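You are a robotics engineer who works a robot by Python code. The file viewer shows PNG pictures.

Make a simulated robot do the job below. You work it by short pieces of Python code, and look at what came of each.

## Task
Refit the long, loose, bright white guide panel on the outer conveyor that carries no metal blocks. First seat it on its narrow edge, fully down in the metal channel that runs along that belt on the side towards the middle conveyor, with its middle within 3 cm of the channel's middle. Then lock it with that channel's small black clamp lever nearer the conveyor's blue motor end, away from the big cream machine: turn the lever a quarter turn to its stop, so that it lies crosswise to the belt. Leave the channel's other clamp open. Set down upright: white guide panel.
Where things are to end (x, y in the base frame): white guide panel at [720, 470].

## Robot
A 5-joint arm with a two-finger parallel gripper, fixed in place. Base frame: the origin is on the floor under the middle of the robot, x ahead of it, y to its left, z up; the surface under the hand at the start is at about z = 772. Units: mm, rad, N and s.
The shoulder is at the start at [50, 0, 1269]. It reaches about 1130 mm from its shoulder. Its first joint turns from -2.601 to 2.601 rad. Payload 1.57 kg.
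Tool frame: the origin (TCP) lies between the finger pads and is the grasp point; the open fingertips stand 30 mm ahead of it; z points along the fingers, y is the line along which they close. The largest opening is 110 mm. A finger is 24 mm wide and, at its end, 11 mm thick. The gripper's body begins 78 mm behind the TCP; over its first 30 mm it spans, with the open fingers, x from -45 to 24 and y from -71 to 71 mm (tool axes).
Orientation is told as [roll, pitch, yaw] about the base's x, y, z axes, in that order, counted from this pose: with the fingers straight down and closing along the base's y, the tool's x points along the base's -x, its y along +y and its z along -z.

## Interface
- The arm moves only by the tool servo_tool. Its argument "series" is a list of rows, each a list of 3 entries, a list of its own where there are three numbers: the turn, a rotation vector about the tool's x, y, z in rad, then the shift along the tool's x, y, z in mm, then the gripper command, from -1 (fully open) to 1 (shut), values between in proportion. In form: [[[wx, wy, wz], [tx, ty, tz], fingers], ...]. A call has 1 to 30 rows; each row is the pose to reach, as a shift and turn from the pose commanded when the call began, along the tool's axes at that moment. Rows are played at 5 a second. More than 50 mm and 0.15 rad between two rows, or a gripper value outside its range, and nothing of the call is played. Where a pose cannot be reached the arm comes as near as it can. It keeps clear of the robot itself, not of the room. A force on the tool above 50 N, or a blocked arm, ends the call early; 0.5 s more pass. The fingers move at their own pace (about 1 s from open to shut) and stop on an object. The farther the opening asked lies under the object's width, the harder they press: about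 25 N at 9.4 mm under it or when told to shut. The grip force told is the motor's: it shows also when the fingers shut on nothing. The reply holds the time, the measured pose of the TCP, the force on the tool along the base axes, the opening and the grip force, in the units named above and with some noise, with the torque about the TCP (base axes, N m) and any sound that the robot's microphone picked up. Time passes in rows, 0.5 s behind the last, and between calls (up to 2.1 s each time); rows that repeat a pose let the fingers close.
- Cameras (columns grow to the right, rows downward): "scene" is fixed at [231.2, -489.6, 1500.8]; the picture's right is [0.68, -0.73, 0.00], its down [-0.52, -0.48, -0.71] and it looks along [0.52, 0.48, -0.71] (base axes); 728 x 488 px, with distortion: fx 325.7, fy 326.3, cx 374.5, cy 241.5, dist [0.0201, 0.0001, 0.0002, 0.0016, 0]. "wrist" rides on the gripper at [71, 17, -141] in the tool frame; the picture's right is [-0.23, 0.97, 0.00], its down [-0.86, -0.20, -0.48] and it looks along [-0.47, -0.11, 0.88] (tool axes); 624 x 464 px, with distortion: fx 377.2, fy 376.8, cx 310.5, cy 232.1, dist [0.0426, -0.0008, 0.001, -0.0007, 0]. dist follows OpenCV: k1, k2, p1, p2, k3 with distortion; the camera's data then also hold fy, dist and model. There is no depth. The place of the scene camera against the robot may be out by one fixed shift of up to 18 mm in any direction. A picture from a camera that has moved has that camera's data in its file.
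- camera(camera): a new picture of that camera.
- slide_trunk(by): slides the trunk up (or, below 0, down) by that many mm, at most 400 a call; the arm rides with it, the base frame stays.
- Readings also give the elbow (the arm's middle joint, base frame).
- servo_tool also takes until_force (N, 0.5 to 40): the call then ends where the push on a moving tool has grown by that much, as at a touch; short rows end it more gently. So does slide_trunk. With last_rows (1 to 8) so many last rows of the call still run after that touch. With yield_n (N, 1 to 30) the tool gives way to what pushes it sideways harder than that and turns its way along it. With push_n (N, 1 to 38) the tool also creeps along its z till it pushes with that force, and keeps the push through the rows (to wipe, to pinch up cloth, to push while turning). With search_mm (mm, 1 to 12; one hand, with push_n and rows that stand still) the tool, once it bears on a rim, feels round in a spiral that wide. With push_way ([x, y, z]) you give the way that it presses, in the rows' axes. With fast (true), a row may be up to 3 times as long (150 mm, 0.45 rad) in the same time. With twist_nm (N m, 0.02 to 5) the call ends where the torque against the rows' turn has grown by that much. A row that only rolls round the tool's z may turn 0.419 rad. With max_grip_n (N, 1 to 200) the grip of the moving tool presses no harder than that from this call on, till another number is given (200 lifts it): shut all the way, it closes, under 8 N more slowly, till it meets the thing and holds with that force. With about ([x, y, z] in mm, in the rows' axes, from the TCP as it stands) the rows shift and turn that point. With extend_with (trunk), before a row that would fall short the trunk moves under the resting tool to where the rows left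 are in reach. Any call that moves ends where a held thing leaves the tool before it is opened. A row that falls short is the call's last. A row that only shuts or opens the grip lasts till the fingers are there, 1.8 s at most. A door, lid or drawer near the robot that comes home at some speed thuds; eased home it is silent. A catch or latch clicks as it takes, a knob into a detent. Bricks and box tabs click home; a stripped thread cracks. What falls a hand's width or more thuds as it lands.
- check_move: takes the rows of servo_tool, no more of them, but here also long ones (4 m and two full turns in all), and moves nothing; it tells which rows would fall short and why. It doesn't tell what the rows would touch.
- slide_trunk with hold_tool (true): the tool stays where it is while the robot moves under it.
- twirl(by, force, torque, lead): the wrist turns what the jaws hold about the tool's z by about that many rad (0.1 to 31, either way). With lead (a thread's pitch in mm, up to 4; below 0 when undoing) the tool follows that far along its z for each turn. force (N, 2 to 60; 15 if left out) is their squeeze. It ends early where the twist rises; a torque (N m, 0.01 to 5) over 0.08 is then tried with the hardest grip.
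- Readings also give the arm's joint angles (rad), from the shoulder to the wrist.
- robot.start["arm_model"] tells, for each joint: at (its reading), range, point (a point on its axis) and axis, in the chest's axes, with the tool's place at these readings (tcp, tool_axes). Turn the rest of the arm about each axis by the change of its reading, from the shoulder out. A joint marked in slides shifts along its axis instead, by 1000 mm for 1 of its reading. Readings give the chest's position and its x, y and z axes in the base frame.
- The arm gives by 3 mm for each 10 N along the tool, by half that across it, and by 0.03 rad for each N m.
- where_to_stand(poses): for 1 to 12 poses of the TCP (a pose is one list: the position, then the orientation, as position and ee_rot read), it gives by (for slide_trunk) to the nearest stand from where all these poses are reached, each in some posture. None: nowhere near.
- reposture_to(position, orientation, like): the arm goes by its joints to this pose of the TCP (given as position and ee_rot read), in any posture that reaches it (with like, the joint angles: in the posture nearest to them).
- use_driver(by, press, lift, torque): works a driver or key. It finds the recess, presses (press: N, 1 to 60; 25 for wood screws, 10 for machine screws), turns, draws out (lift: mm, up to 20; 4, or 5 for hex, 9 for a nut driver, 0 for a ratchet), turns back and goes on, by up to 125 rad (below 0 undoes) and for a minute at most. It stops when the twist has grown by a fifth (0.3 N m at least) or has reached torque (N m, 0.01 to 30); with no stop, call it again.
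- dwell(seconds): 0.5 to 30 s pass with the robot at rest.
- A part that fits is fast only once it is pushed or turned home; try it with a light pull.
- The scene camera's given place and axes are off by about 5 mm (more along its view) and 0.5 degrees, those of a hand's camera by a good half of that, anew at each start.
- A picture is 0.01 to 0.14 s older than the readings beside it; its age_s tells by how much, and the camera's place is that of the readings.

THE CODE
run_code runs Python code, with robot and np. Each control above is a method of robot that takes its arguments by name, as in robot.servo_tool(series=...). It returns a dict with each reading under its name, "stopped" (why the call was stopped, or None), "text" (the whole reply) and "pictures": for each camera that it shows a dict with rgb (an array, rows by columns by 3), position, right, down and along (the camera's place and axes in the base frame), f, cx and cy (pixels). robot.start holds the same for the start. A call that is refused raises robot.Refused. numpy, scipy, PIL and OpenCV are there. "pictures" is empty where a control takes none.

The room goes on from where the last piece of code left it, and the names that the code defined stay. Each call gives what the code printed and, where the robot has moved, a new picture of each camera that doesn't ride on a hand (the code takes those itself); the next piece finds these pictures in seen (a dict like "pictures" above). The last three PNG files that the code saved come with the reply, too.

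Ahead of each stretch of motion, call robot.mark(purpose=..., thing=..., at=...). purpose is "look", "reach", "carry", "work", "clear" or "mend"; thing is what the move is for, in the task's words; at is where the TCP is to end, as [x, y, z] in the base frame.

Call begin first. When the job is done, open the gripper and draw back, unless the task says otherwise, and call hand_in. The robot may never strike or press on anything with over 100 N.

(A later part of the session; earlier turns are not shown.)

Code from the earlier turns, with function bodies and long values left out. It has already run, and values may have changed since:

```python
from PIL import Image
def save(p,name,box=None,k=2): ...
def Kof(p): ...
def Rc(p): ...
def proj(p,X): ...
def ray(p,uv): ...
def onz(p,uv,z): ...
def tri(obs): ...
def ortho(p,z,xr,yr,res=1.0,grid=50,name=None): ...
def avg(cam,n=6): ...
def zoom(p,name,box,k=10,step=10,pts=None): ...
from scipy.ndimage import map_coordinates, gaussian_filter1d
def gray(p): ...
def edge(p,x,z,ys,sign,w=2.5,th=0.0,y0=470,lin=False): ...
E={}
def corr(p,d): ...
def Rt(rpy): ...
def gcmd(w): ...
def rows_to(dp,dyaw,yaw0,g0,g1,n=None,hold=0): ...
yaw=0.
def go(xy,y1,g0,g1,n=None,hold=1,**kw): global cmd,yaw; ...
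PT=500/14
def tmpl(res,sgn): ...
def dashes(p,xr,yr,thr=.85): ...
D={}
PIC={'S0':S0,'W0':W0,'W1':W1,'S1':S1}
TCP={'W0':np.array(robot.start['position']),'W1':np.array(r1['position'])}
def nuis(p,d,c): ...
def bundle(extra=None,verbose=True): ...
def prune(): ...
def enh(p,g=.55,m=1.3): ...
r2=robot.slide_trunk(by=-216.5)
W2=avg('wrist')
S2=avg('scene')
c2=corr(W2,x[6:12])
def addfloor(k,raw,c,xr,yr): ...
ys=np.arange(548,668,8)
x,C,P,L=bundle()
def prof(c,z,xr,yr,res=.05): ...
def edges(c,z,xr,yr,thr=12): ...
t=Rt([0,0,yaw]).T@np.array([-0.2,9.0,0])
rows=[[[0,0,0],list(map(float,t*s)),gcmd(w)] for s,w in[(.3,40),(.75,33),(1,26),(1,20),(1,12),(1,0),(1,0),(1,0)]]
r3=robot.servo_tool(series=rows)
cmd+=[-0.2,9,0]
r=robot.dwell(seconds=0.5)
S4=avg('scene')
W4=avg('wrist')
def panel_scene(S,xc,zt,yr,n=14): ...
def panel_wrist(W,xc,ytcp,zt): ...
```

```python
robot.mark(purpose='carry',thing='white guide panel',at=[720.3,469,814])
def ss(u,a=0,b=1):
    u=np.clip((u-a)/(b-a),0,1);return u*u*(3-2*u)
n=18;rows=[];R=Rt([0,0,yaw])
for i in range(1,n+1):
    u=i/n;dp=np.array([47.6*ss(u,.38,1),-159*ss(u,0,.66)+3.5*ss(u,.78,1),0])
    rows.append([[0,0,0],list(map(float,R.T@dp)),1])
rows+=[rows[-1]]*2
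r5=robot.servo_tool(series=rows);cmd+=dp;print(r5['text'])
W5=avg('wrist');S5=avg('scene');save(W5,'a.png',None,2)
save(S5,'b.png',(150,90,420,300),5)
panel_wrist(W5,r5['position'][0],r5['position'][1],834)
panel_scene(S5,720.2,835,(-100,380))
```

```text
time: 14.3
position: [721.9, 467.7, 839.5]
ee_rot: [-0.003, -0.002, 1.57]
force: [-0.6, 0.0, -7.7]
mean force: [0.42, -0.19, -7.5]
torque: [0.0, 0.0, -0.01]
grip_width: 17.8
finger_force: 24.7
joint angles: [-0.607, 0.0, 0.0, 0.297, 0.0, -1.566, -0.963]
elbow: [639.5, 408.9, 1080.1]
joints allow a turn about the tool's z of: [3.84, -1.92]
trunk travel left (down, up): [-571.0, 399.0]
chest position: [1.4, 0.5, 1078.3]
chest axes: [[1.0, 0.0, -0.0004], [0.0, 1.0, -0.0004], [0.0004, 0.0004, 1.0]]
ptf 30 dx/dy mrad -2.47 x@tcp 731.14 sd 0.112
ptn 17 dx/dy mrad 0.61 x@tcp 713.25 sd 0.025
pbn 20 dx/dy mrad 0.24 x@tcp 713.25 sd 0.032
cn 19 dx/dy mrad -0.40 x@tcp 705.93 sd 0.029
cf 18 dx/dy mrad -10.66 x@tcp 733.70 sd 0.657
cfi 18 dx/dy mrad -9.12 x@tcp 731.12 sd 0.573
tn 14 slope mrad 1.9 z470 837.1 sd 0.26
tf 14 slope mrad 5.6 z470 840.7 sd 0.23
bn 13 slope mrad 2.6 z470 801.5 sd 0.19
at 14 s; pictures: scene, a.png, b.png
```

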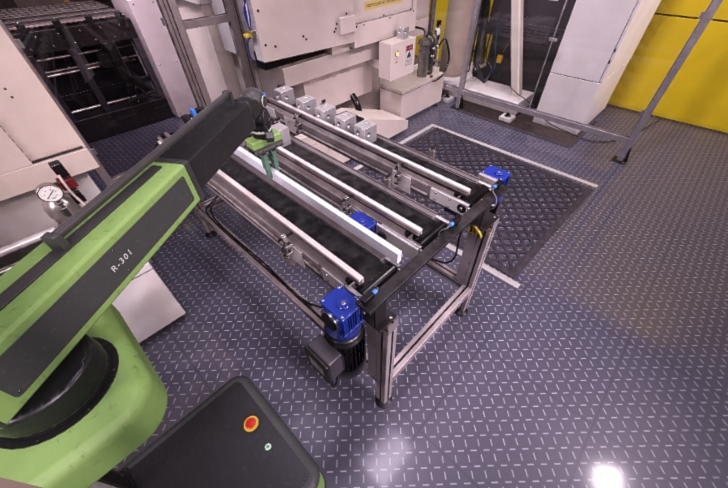

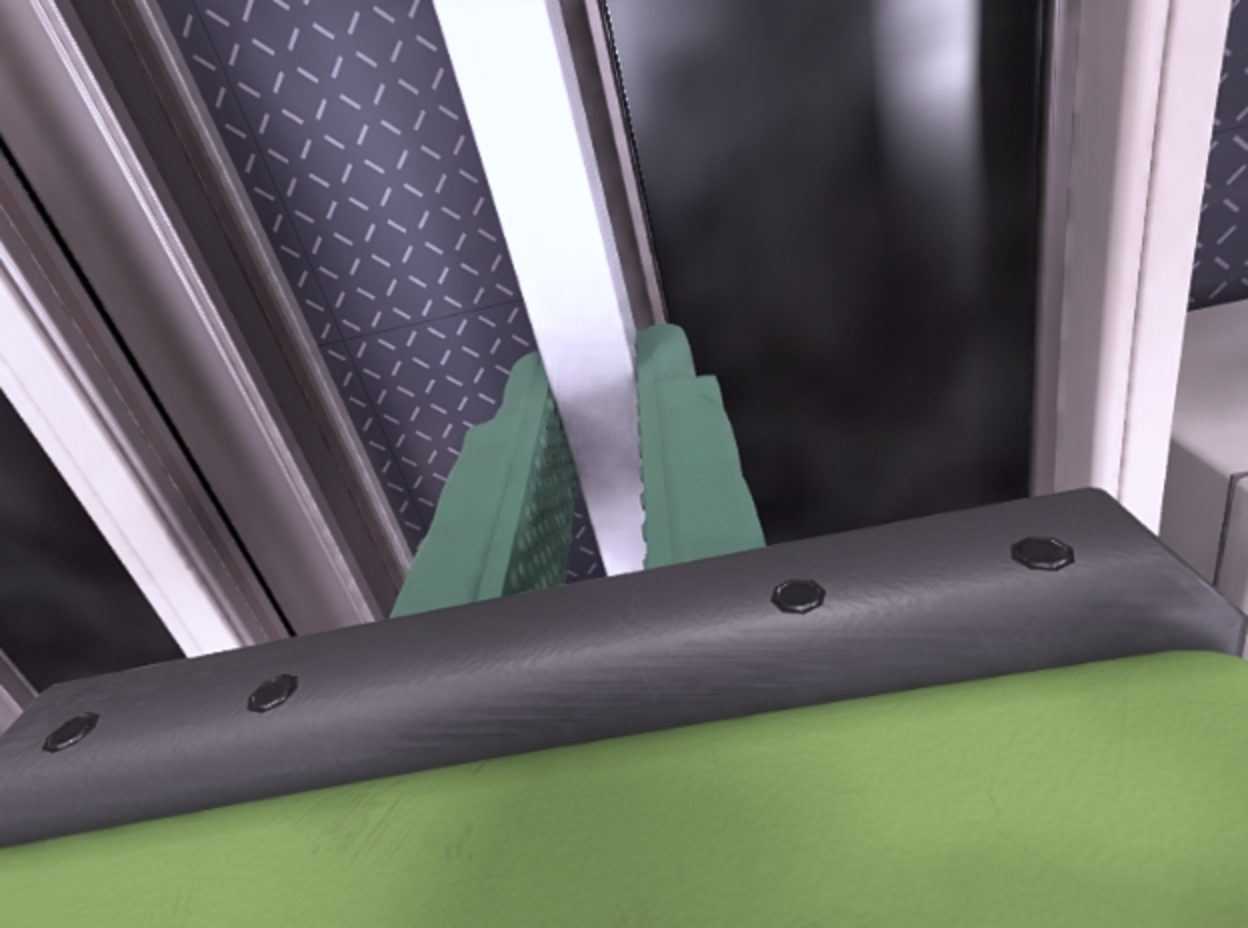

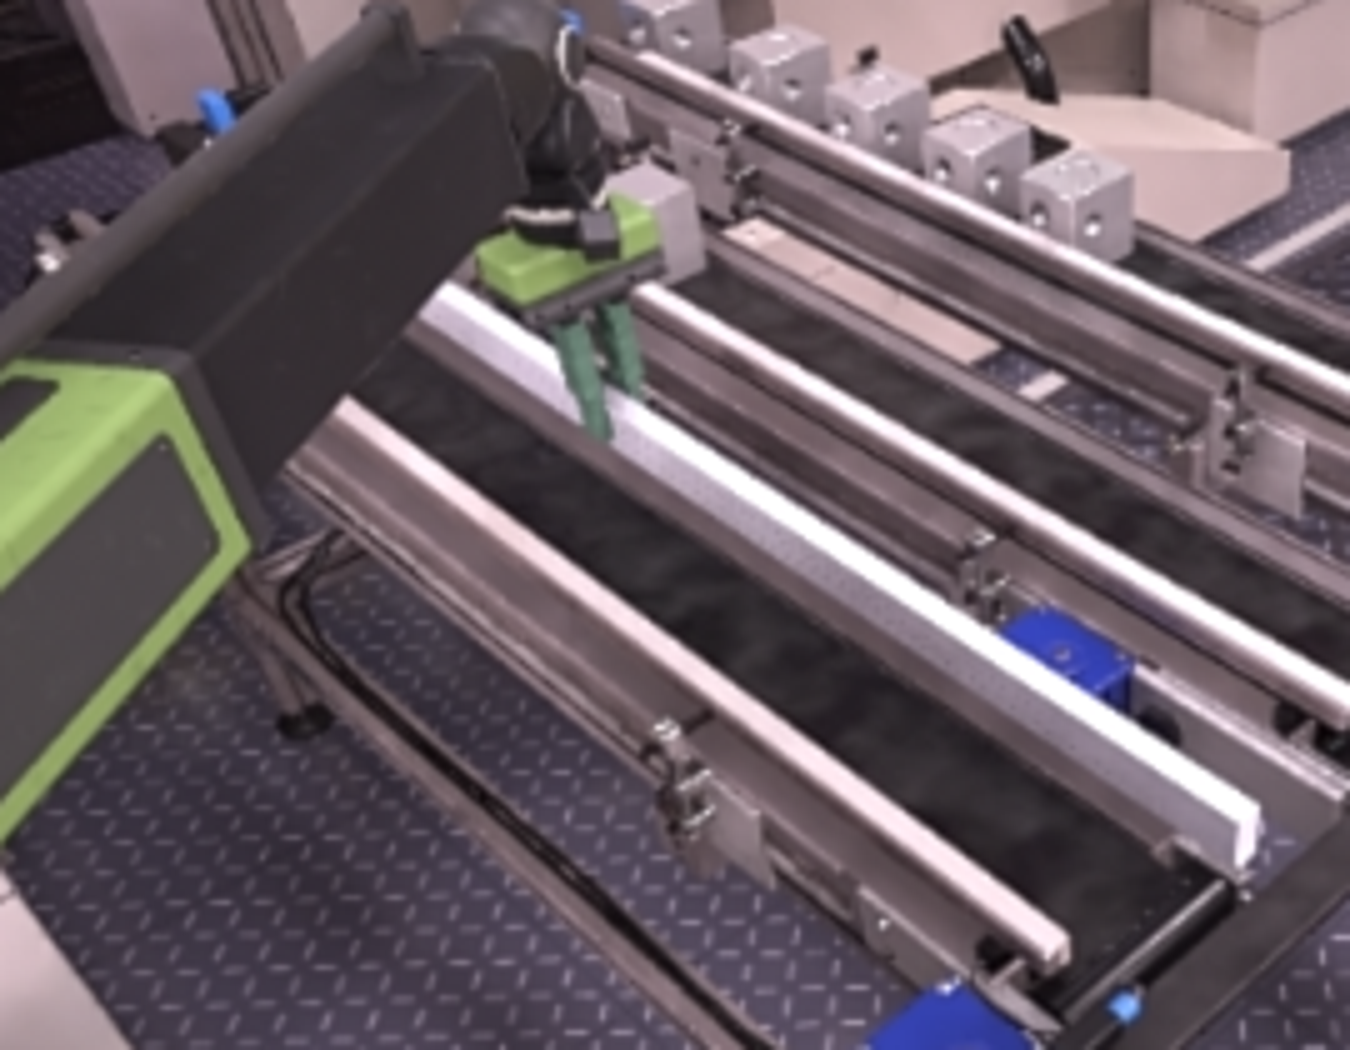

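```python
r6=go((cmd[0]-2.0,cmd[1]+0.5),yaw,1,1,n=2,hold=1)
W6=avg('wrist');S6=avg('scene')
panel_wrist(W6,r6['position'][0],r6['position'][1],834)
panel_scene(S6,720.2,835,(-100,380))
ortho(corr(W6,x[6:12]),778.7,(680,760),(370,530),0.12,10,'a.png')
```

```text
time: 15.0
position: [720.1, 469.6, 840.7]
ee_rot: [-0.003, -0.002, 1.57]
force: [0.5, -0.3, -7.5]
torque: [-0.03, 0.0, -0.01]
grip_width: 17.8
finger_force: 25.2
joint angles: [-0.611, 0.0, 0.0, 0.297, -0.002, -1.567, -0.96]
elbow: [636.2, 409.8, 1081.6]
joints allow a turn about the tool's z of: [3.84, -1.92]
trunk travel left (down, up): [-571.0, 399.0]
chest position: [1.4, 0.5, 1078.3]
chest axes: [[1.0, 0.0, -0.0004], [0.0, 1.0, -0.0004], [0.0004, 0.0004, 1.0]]
ptf 30 dx/dy mrad -4.16 x@tcp 728.81 sd 0.119
ptn 17 dx/dy mrad -0.47 x@tcp 711.08 sd 0.018
pbn 21 dx/dy mrad -1.07 x@tcp 711.08 sd 0.035
cn 19 dx/dy mrad -1.38 x@tcp 705.67 sd 0.035
cf 16 dx/dy mrad 5.51 x@tcp 734.21 sd 0.573
cfi 15 dx/dy mrad 11.53 x@tcp 731.86 sd 0.676
tn 14 slope mrad 0.9 z470 834.6 sd 0.26
tf 14 slope mrad 5.5 z470 838.5 sd 0.26
bn 13 slope mrad 1.9 z470 798.9 sd 0.20
at 15 s; pictures: scene, a.png
```

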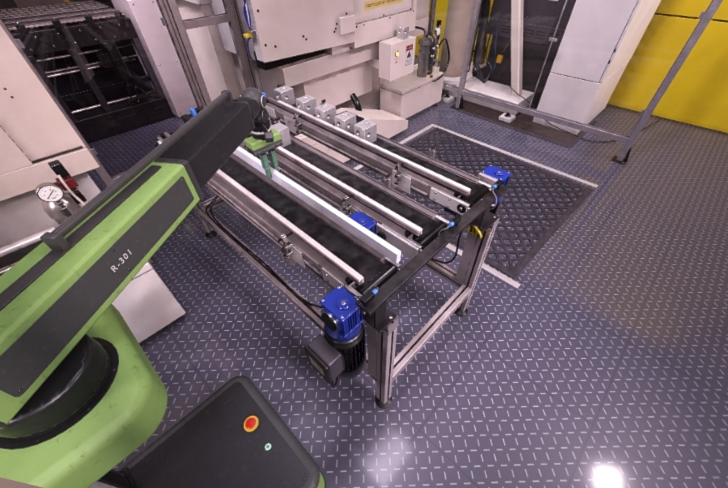

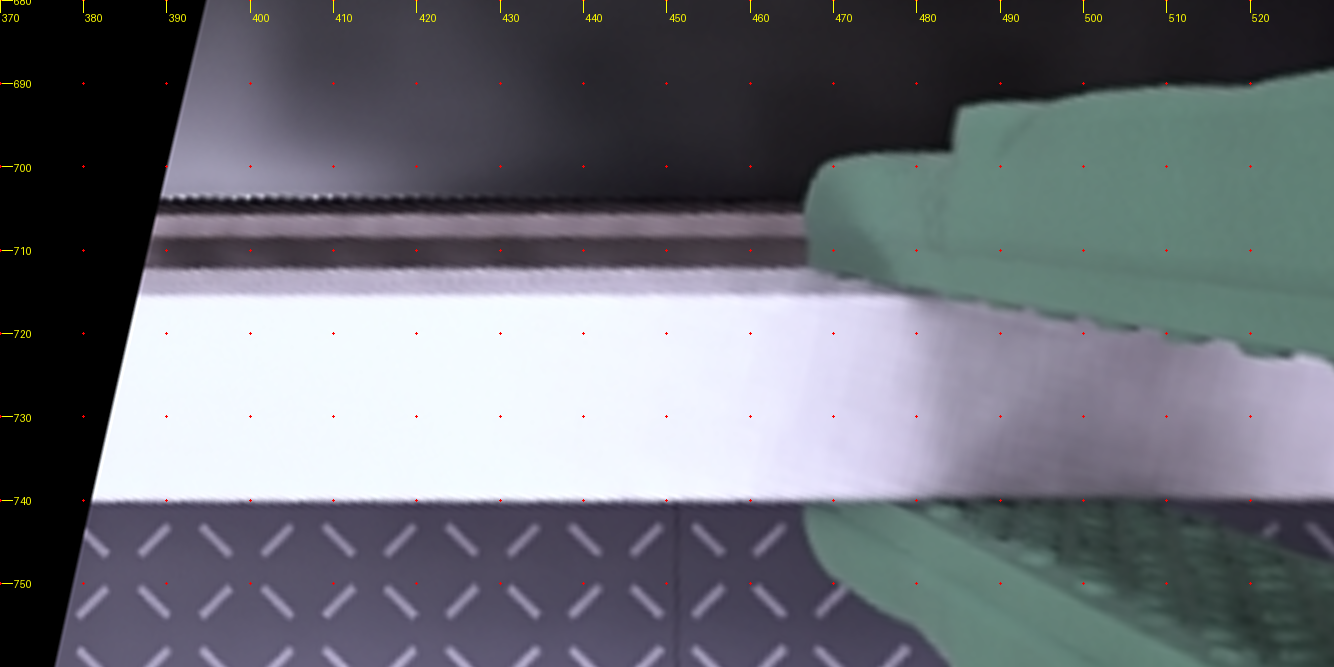

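```python
robot.mark(purpose='carry',thing='white guide panel',at=[720.2,469.5,813])
r7=robot.slide_trunk(by=-29,until_force=9);print(r7['text'])
W7=avg('wrist');S7=avg('scene')
panel_wrist(W7,r7['position'][0],r7['position'][1],r7['position'][2]-5.3)
panel_scene(S7,720.2,r7['position'][2]-5,(-100,380))
ortho(corr(W7,x[6:12]),778.7,(680,760),(370,530),0.12,10,'a.png')
save(S7,'b.png',(230,130,420,290),7)
```

```text
time: 17.4
position: [719.4, 469.6, 816.8]
ee_rot: [-0.003, -0.002, 1.57]
force: [0.0, -0.1, -7.2]
torque: [-0.06, 0.0, -0.01]
grip_width: 17.8
finger_force: 24.9
joint angles: [-0.611, 0.0, 0.0, 0.297, -0.002, -1.567, -0.96]
elbow: [637.3, 410.9, 1054.6]
trunk travel left (down, up): [-548.0, 422.0]
chest position: [1.2, 1.0, 1053.7]
chest axes: [[1.0, 0.0, -0.0005], [0.0, 1.0, -0.0003], [0.0005, 0.0003, 1.0]]
stopped: the force on the tool changed by as much as was asked; the commanded pose is now the measured one
ptf 30 dx/dy mrad -5.26 x@tcp 728.01 sd 0.123
ptn 17 dx/dy mrad -1.21 x@tcp 710.34 sd 0.030
pbn 20 dx/dy mrad -1.49 x@tcp 710.42 sd 0.027
cn 19 dx/dy mrad -3.09 x@tcp 705.26 sd 0.022
cf 21 dx/dy mrad -1.47 x@tcp 734.79 sd 0.029
cfi 18 dx/dy mrad 0.61 x@tcp 731.41 sd 0.537
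tn 14 slope mrad -1.8 z470 810.4 sd 0.15
tf 14 slope mrad 0.0 z470 812.9 sd 0.16
bn 14 slope mrad -1.5 z470 771.5 sd 0.74
at 17 s; pictures: scene, a.png, b.png
```

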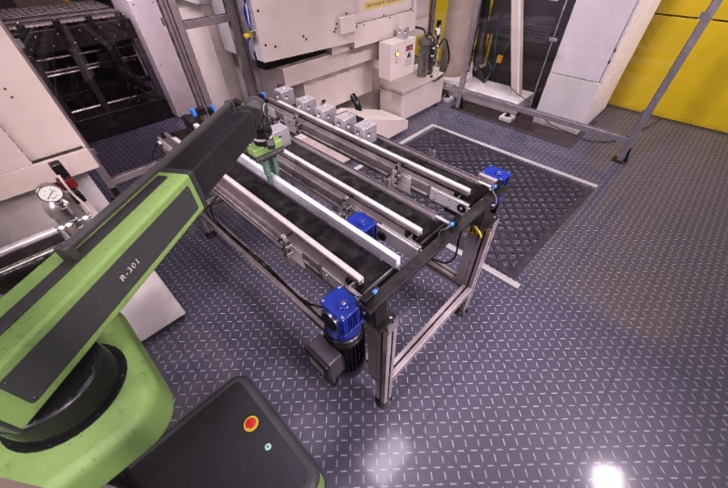

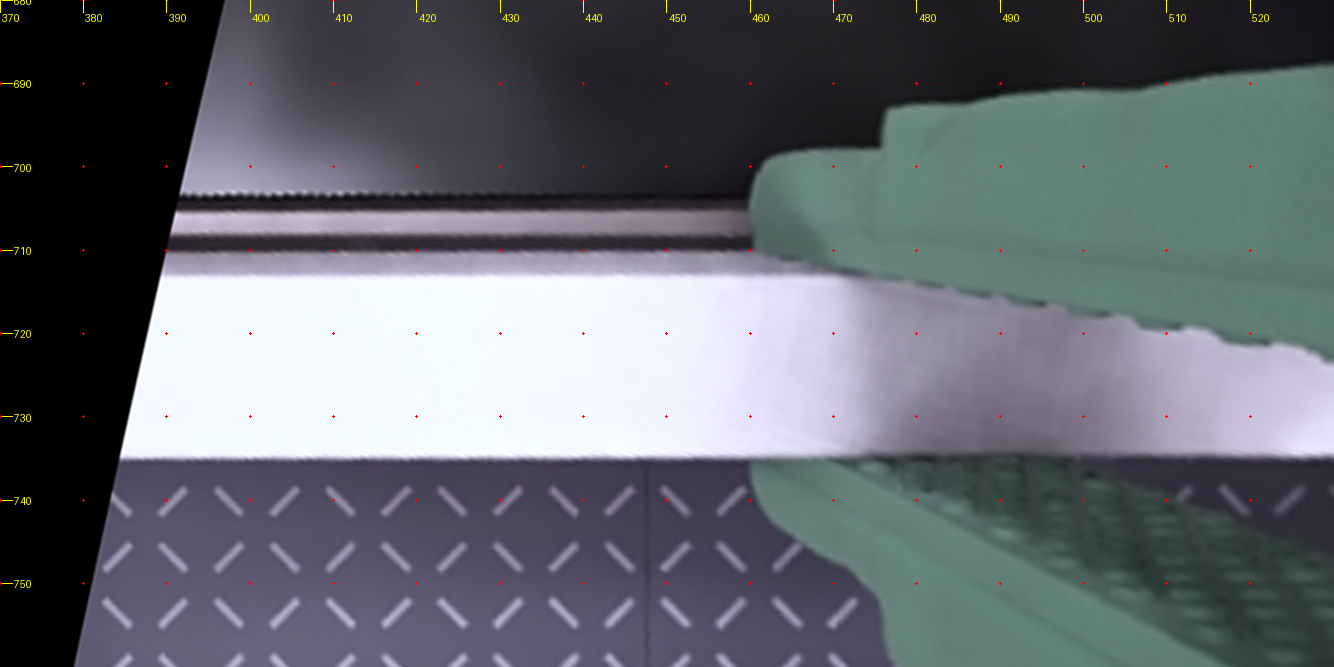

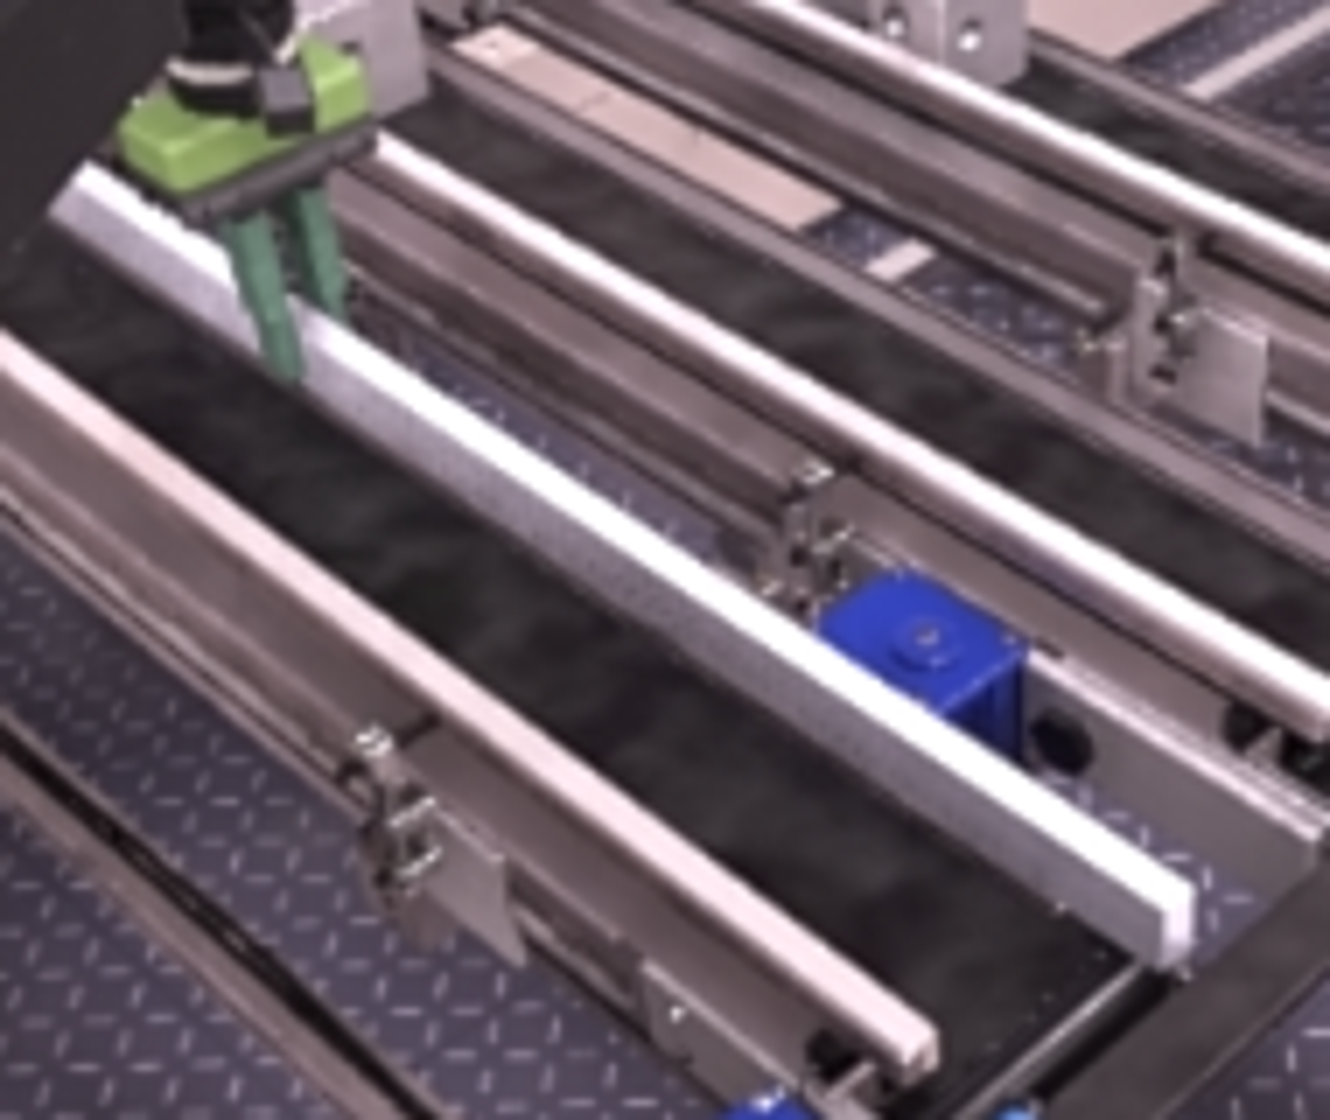

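```python
robot.mark(purpose='work',thing='white guide panel',at=[720,469.5,813])
r8=robot.slide_trunk(by=-5);print(r8['text'])
W8=avg('wrist');S8=avg('scene')
panel_wrist(W8,r8['position'][0],r8['position'][1],r8['position'][2]-5.0)
panel_scene(S8,720.2,809.5,(-100,380))
ortho(corr(W8,x[6:12]),778.7,(680,760),(370,530),0.12,10,'a.png')
```

```text
time: 18.2
position: [719.8, 468.7, 812.5]
ee_rot: [-0.003, -0.004, 1.57]
force: [3.4, 0.8, 15.7]
torque: [0.0, 0.08, 0.0]
grip_width: 17.9
finger_force: 24.5
joint angles: [-0.611, 0.0, 0.0, 0.297, 0.002, -1.567, -0.962]
elbow: [638.0, 412.0, 1049.5]
trunk travel left (down, up): [-543.0, 427.0]
chest position: [-0.9, -0.6, 1048.9]
chest axes: [[1.0, 0.0, 0.0008], [0.0, 1.0, 0.0004], [-0.0008, -0.0004, 1.0]]
ptf 30 dx/dy mrad -2.57 x@tcp 728.40 sd 0.134
ptn 17 dx/dy mrad 1.04 x@tcp 710.51 sd 0.022
pbn 20 dx/dy mrad 1.19 x@tcp 710.57 sd 0.026
cn 19 dx/dy mrad -0.53 x@tcp 706.06 sd 0.028
cf 21 dx/dy mrad 0.63 x@tcp 734.40 sd 0.019
cfi 15 dx/dy mrad -3.64 x@tcp 731.11 sd 0.610
tn 14 slope mrad -2.0 z470 807.7 sd 0.19
tf 14 slope mrad -0.4 z470 810.2 sd 0.30
bn 14 slope mrad 2.2 z470 773.5 sd 0.75
at 18 s; pictures: scene, a.png
```

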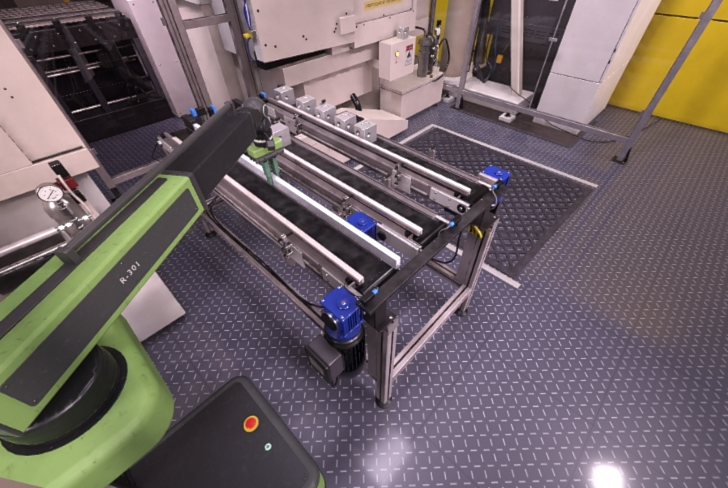

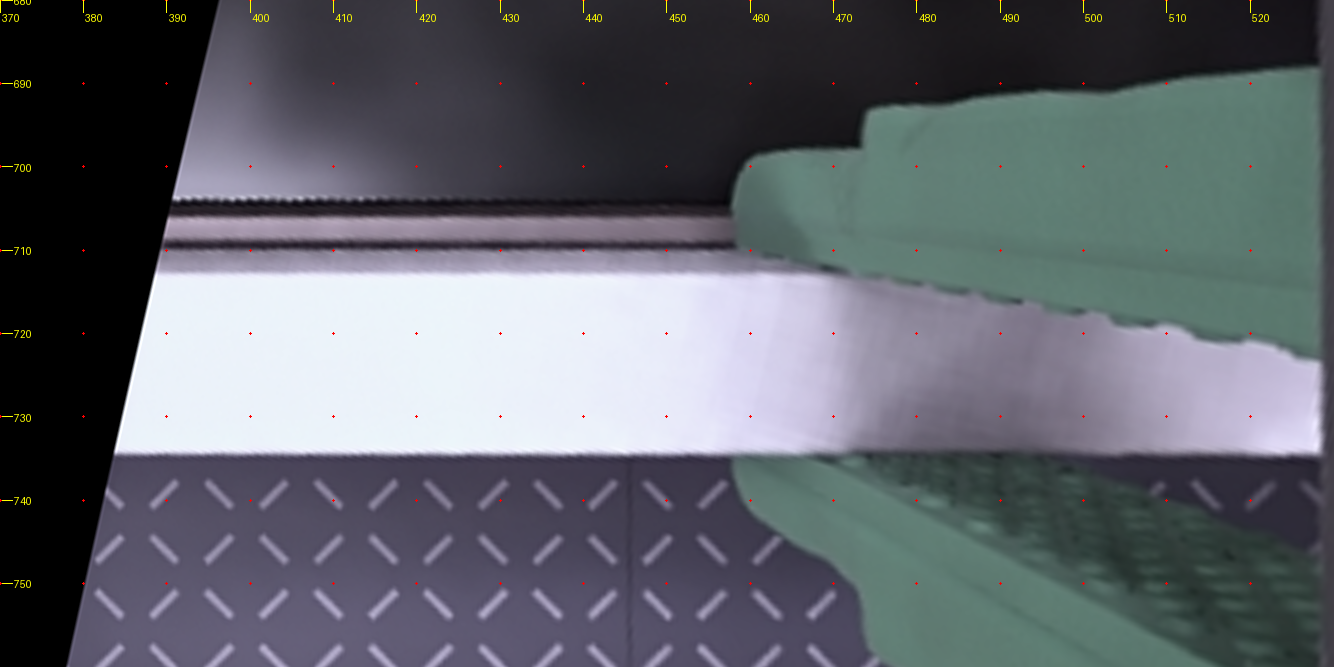

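```python
robot.mark(purpose='clear',thing='white guide panel',at=[720,469.5,880])
G=gcmd(36)
r9=robot.servo_tool(series=[[[0,0,0],[0,0,0],gcmd(w)] for w in(22,36)]);print(r9['text'])
r10=robot.slide_trunk(by=68);print(r10['text'])
W10=avg('wrist')
panel_wrist(W10,720.2,469,808.8)
cmd=np.array([719.6,469.4,880.])
robot.mark(purpose='reach',thing='black clamp lever nearer the blue motor end',at=[738.5,150,845])
r11=go((738.5,150),yaw,G,G)
W11=avg('wrist',10);S11=avg('scene')
save(W11,'a.png',None,2)
ortho(enh(corr(W11,x[6:12]),.7,1.3),825,(700,780),(100,200),0.08,10,'b.png')
save(S11,'c.png',(150,90,420,300),5)
```

```text
time: 20.1
position: [719.6, 468.0, 811.7]
ee_rot: [-0.003, -0.002, 1.57]
force: [0.3, 0.2, 0.4]
mean force: [0.1, -0.17, -1.41]
torque: [0.0, -0.01, -0.02]
grip_width: 35.6
finger_force: 0.0
joint angles: [-0.611, 0.0, 0.0, 0.297, 0.0, -1.567, -0.96]
elbow: [638.0, 412.0, 1049.5]
joints allow a turn about the tool's z of: [3.84, -1.92]
trunk travel left (down, up): [-545.0, 425.0]
chest position: [0.0, -0.2, 1049.8]
chest axes: [[1.0, 0.0, 0.0001], [0.0, 1.0, -0.0001], [-0.0001, 0.0001, 1.0]]
time: 21.3
position: [718.7, 468.9, 880.6]
ee_rot: [-0.003, -0.002, 1.57]
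force: [0.1, 0.3, 0.2]
torque: [-0.04, -0.01, -0.02]
grip_width: 35.6
finger_force: 0.1
joint angles: [-0.611, 0.0, 0.0, 0.297, 0.0, -1.567, -0.96]
elbow: [636.1, 410.0, 1119.6]
trunk travel left (down, up): [-613.0, 357.0]
chest position: [-0.7, 0.9, 1119.6]
chest axes: [[1.0, 0.0, 0.0001], [0.0, 1.0, 0.0], [-0.0001, 0.0, 1.0]]
ptf 30 dx/dy mrad -5.88 x@tcp 728.70 sd 0.089
ptn 18 dx/dy mrad -0.82 x@tcp 710.76 sd 0.034
pbn none
cn 20 dx/dy mrad 0.21 x@tcp 705.84 sd 0.036
cf 22 dx/dy mrad -5.48 x@tcp 733.02 sd 0.083
cfi 22 dx/dy mrad 2.91 x@tcp 731.32 sd 0.289
time: 24.2
position: [738.4, 149.3, 879.1]
ee_rot: [-0.003, -0.002, 1.571]
force: [-0.5, 1.1, 0.0]
torque: [-0.02, -0.06, 0.01]
grip_width: 35.6
finger_force: 0.1
joint angles: [-0.213, 0.0, 0.0, 0.183, 0.002, -1.567, -1.36]
elbow: [639.3, 129.0, 1117.9]
joints allow a turn about the tool's z of: [4.363, -1.571]
trunk travel left (down, up): [-613.0, 357.0]
chest position: [-0.6, 0.9, 1119.1]
chest axes: [[1.0, 0.0, 0.0001], [0.0, 1.0, 0.0], [-0.0001, 0.0, 1.0]]
at 24 s; pictures: scene, a.png, b.png, c.png
```

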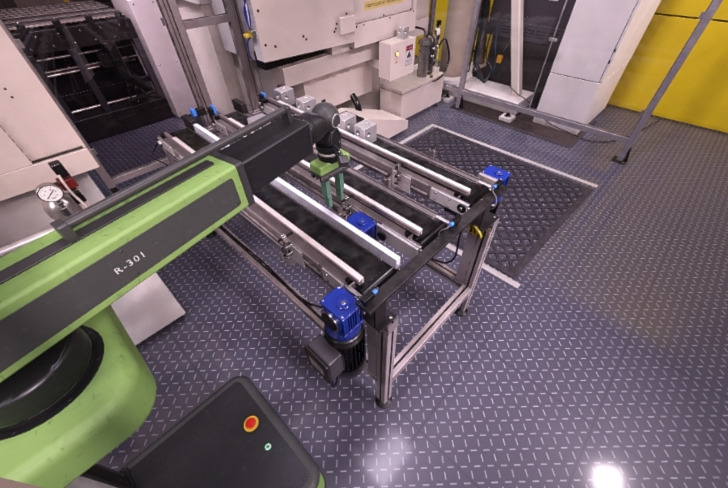

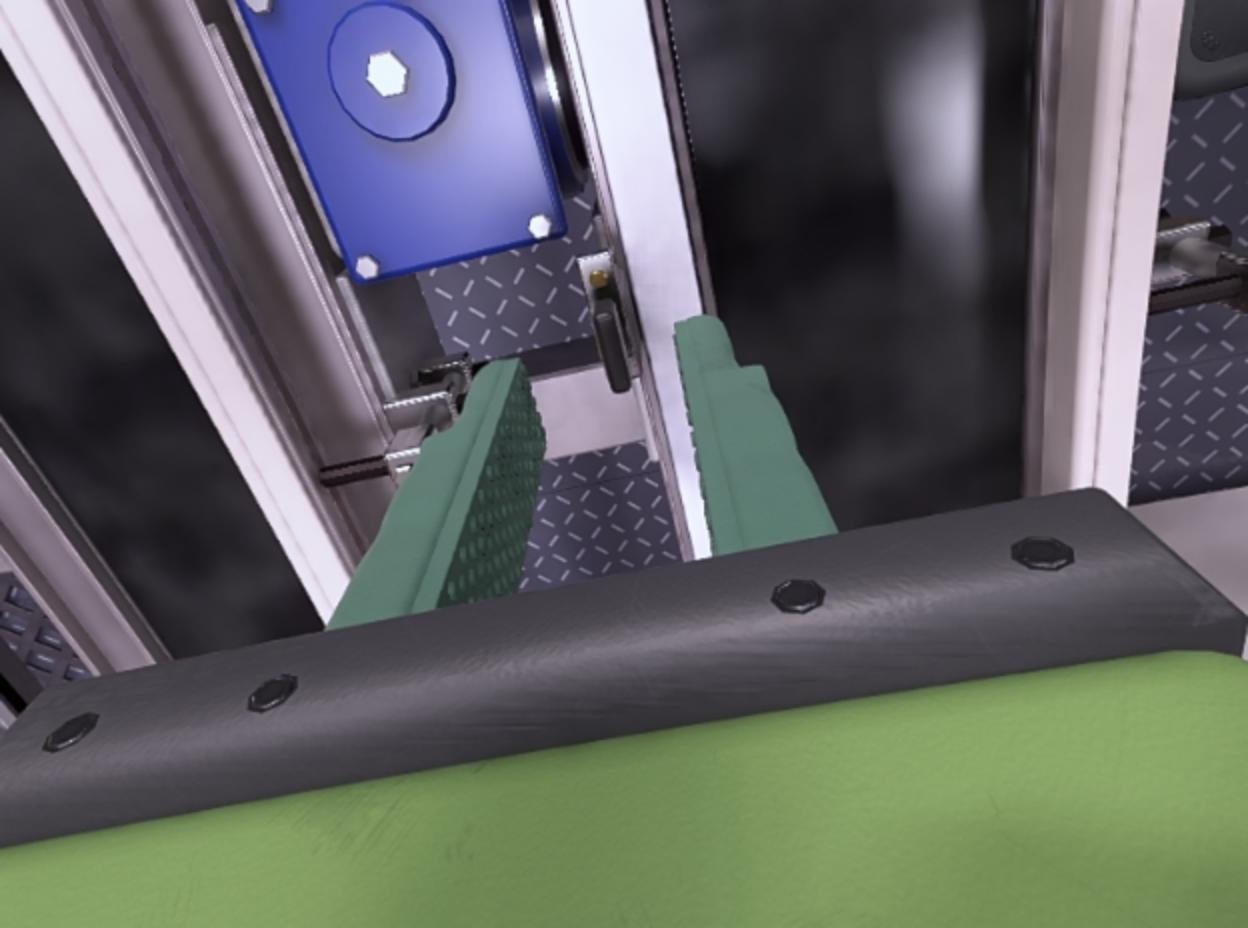

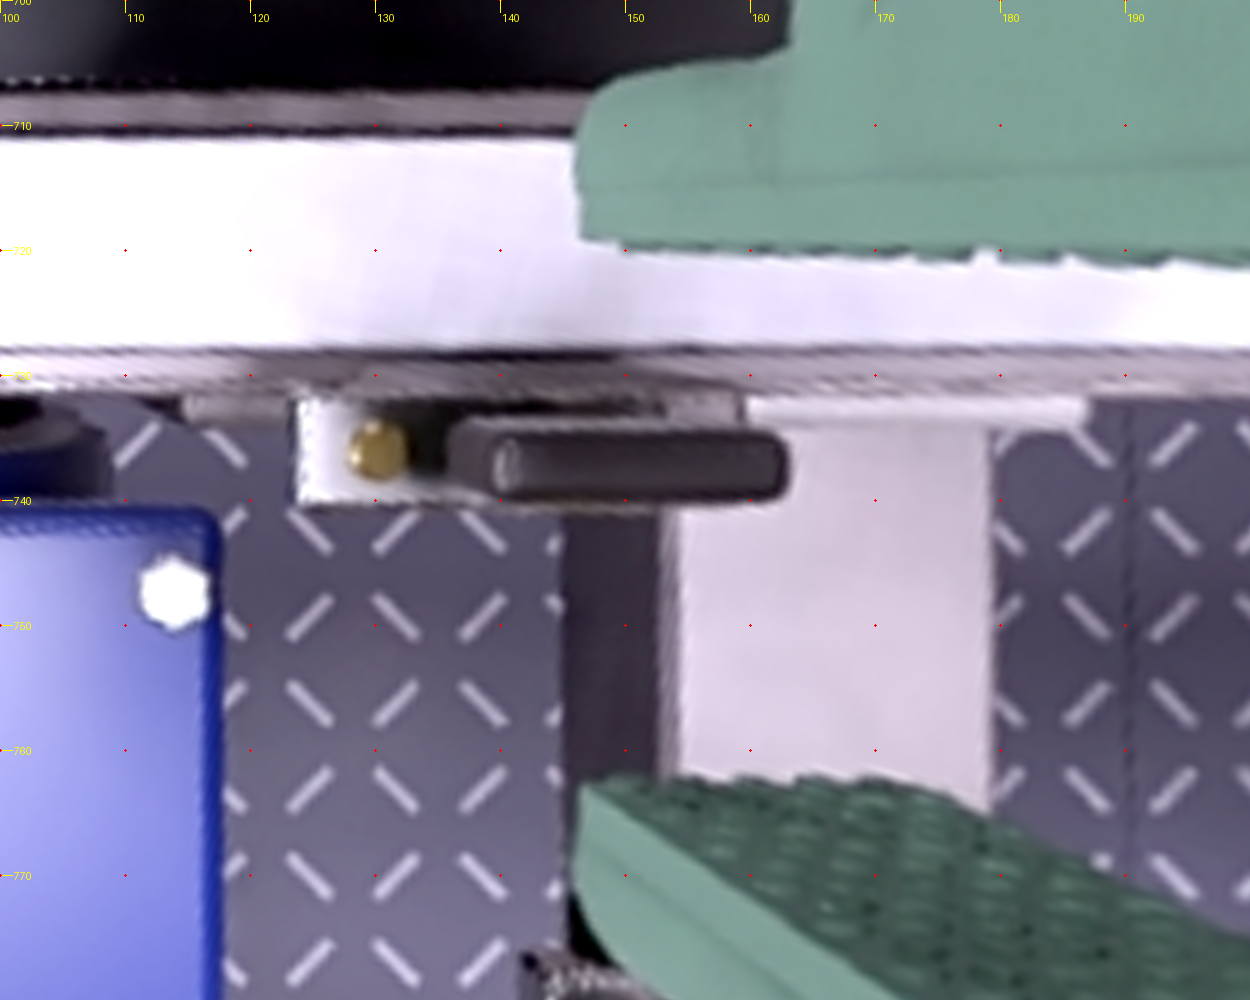

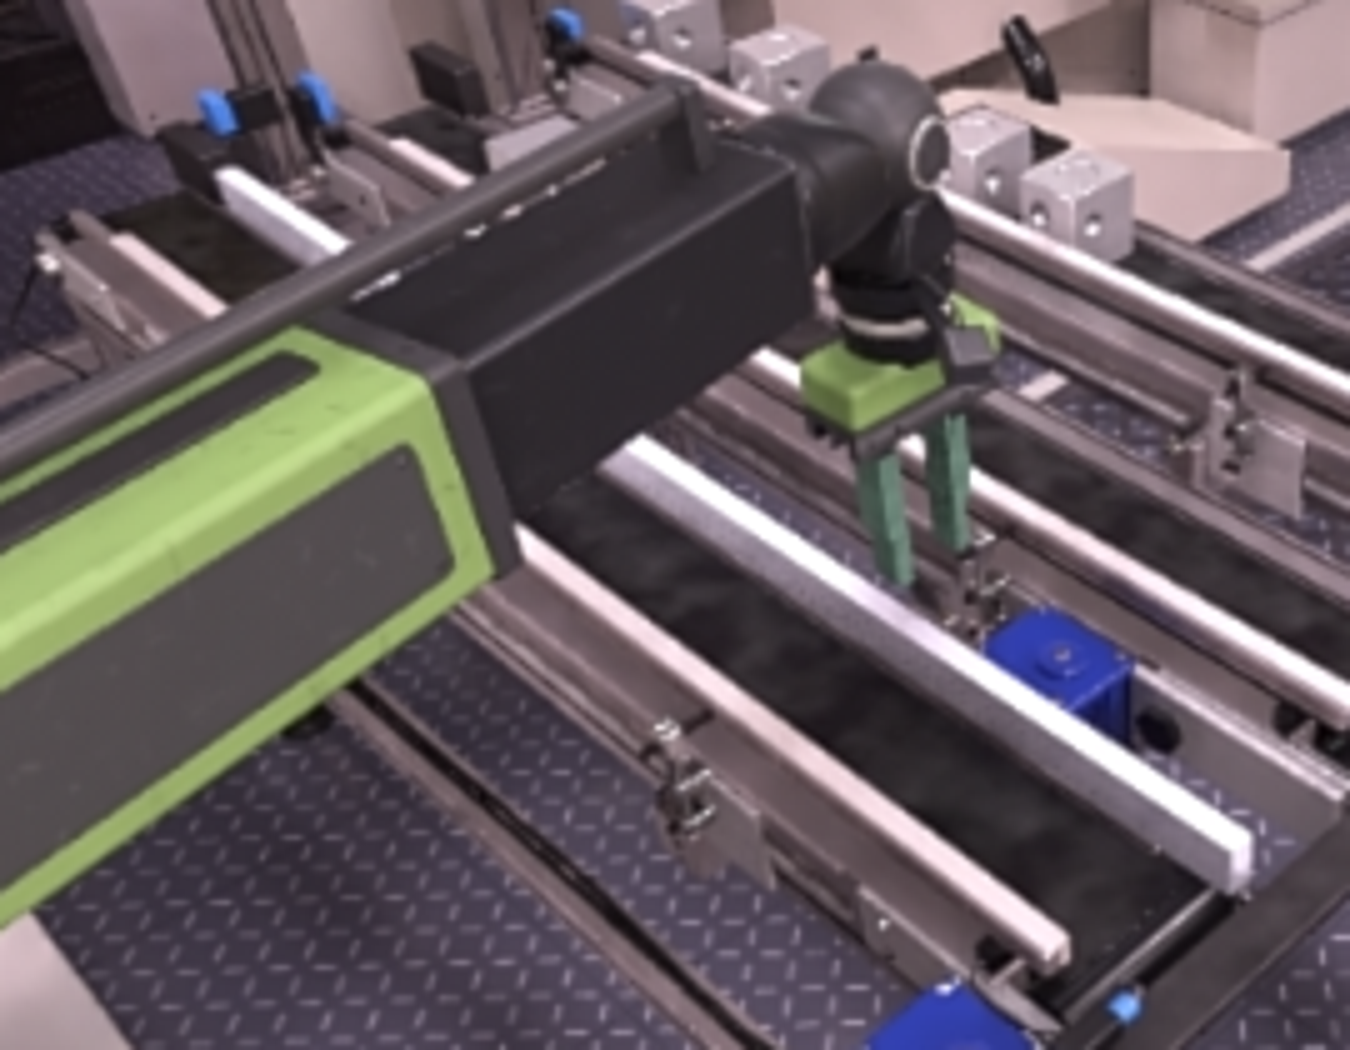

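```python
W11b=avg('wrist',24);W11['rgb']=W11b['rgb']
c11=corr(W11,x[6:12])
zoom(enh(c11,.55,1.5),'a.png',(265,100,345,210),11)
zoom(enh(C['W0'],.55,1.5),'b.png',(30,175,115,220),17)
q=enh(C['S1'],.8,1.7)
I=Image.new('RGB',(1500,1000))
for i,(u,v) in enumerate([(336,211),(387,177),(431,151),(226,141),(275,119),(323,102)]):
    I.paste(Image.fromarray(q['rgb']).crop((u-12,v-12,u+13,v+13)).resize((500,500),Image.BICUBIC),(i%3*500,i//3*500))
I.save('c.png')
```

```text
at 24 s; pictures: a.png, b.png, c.png
```

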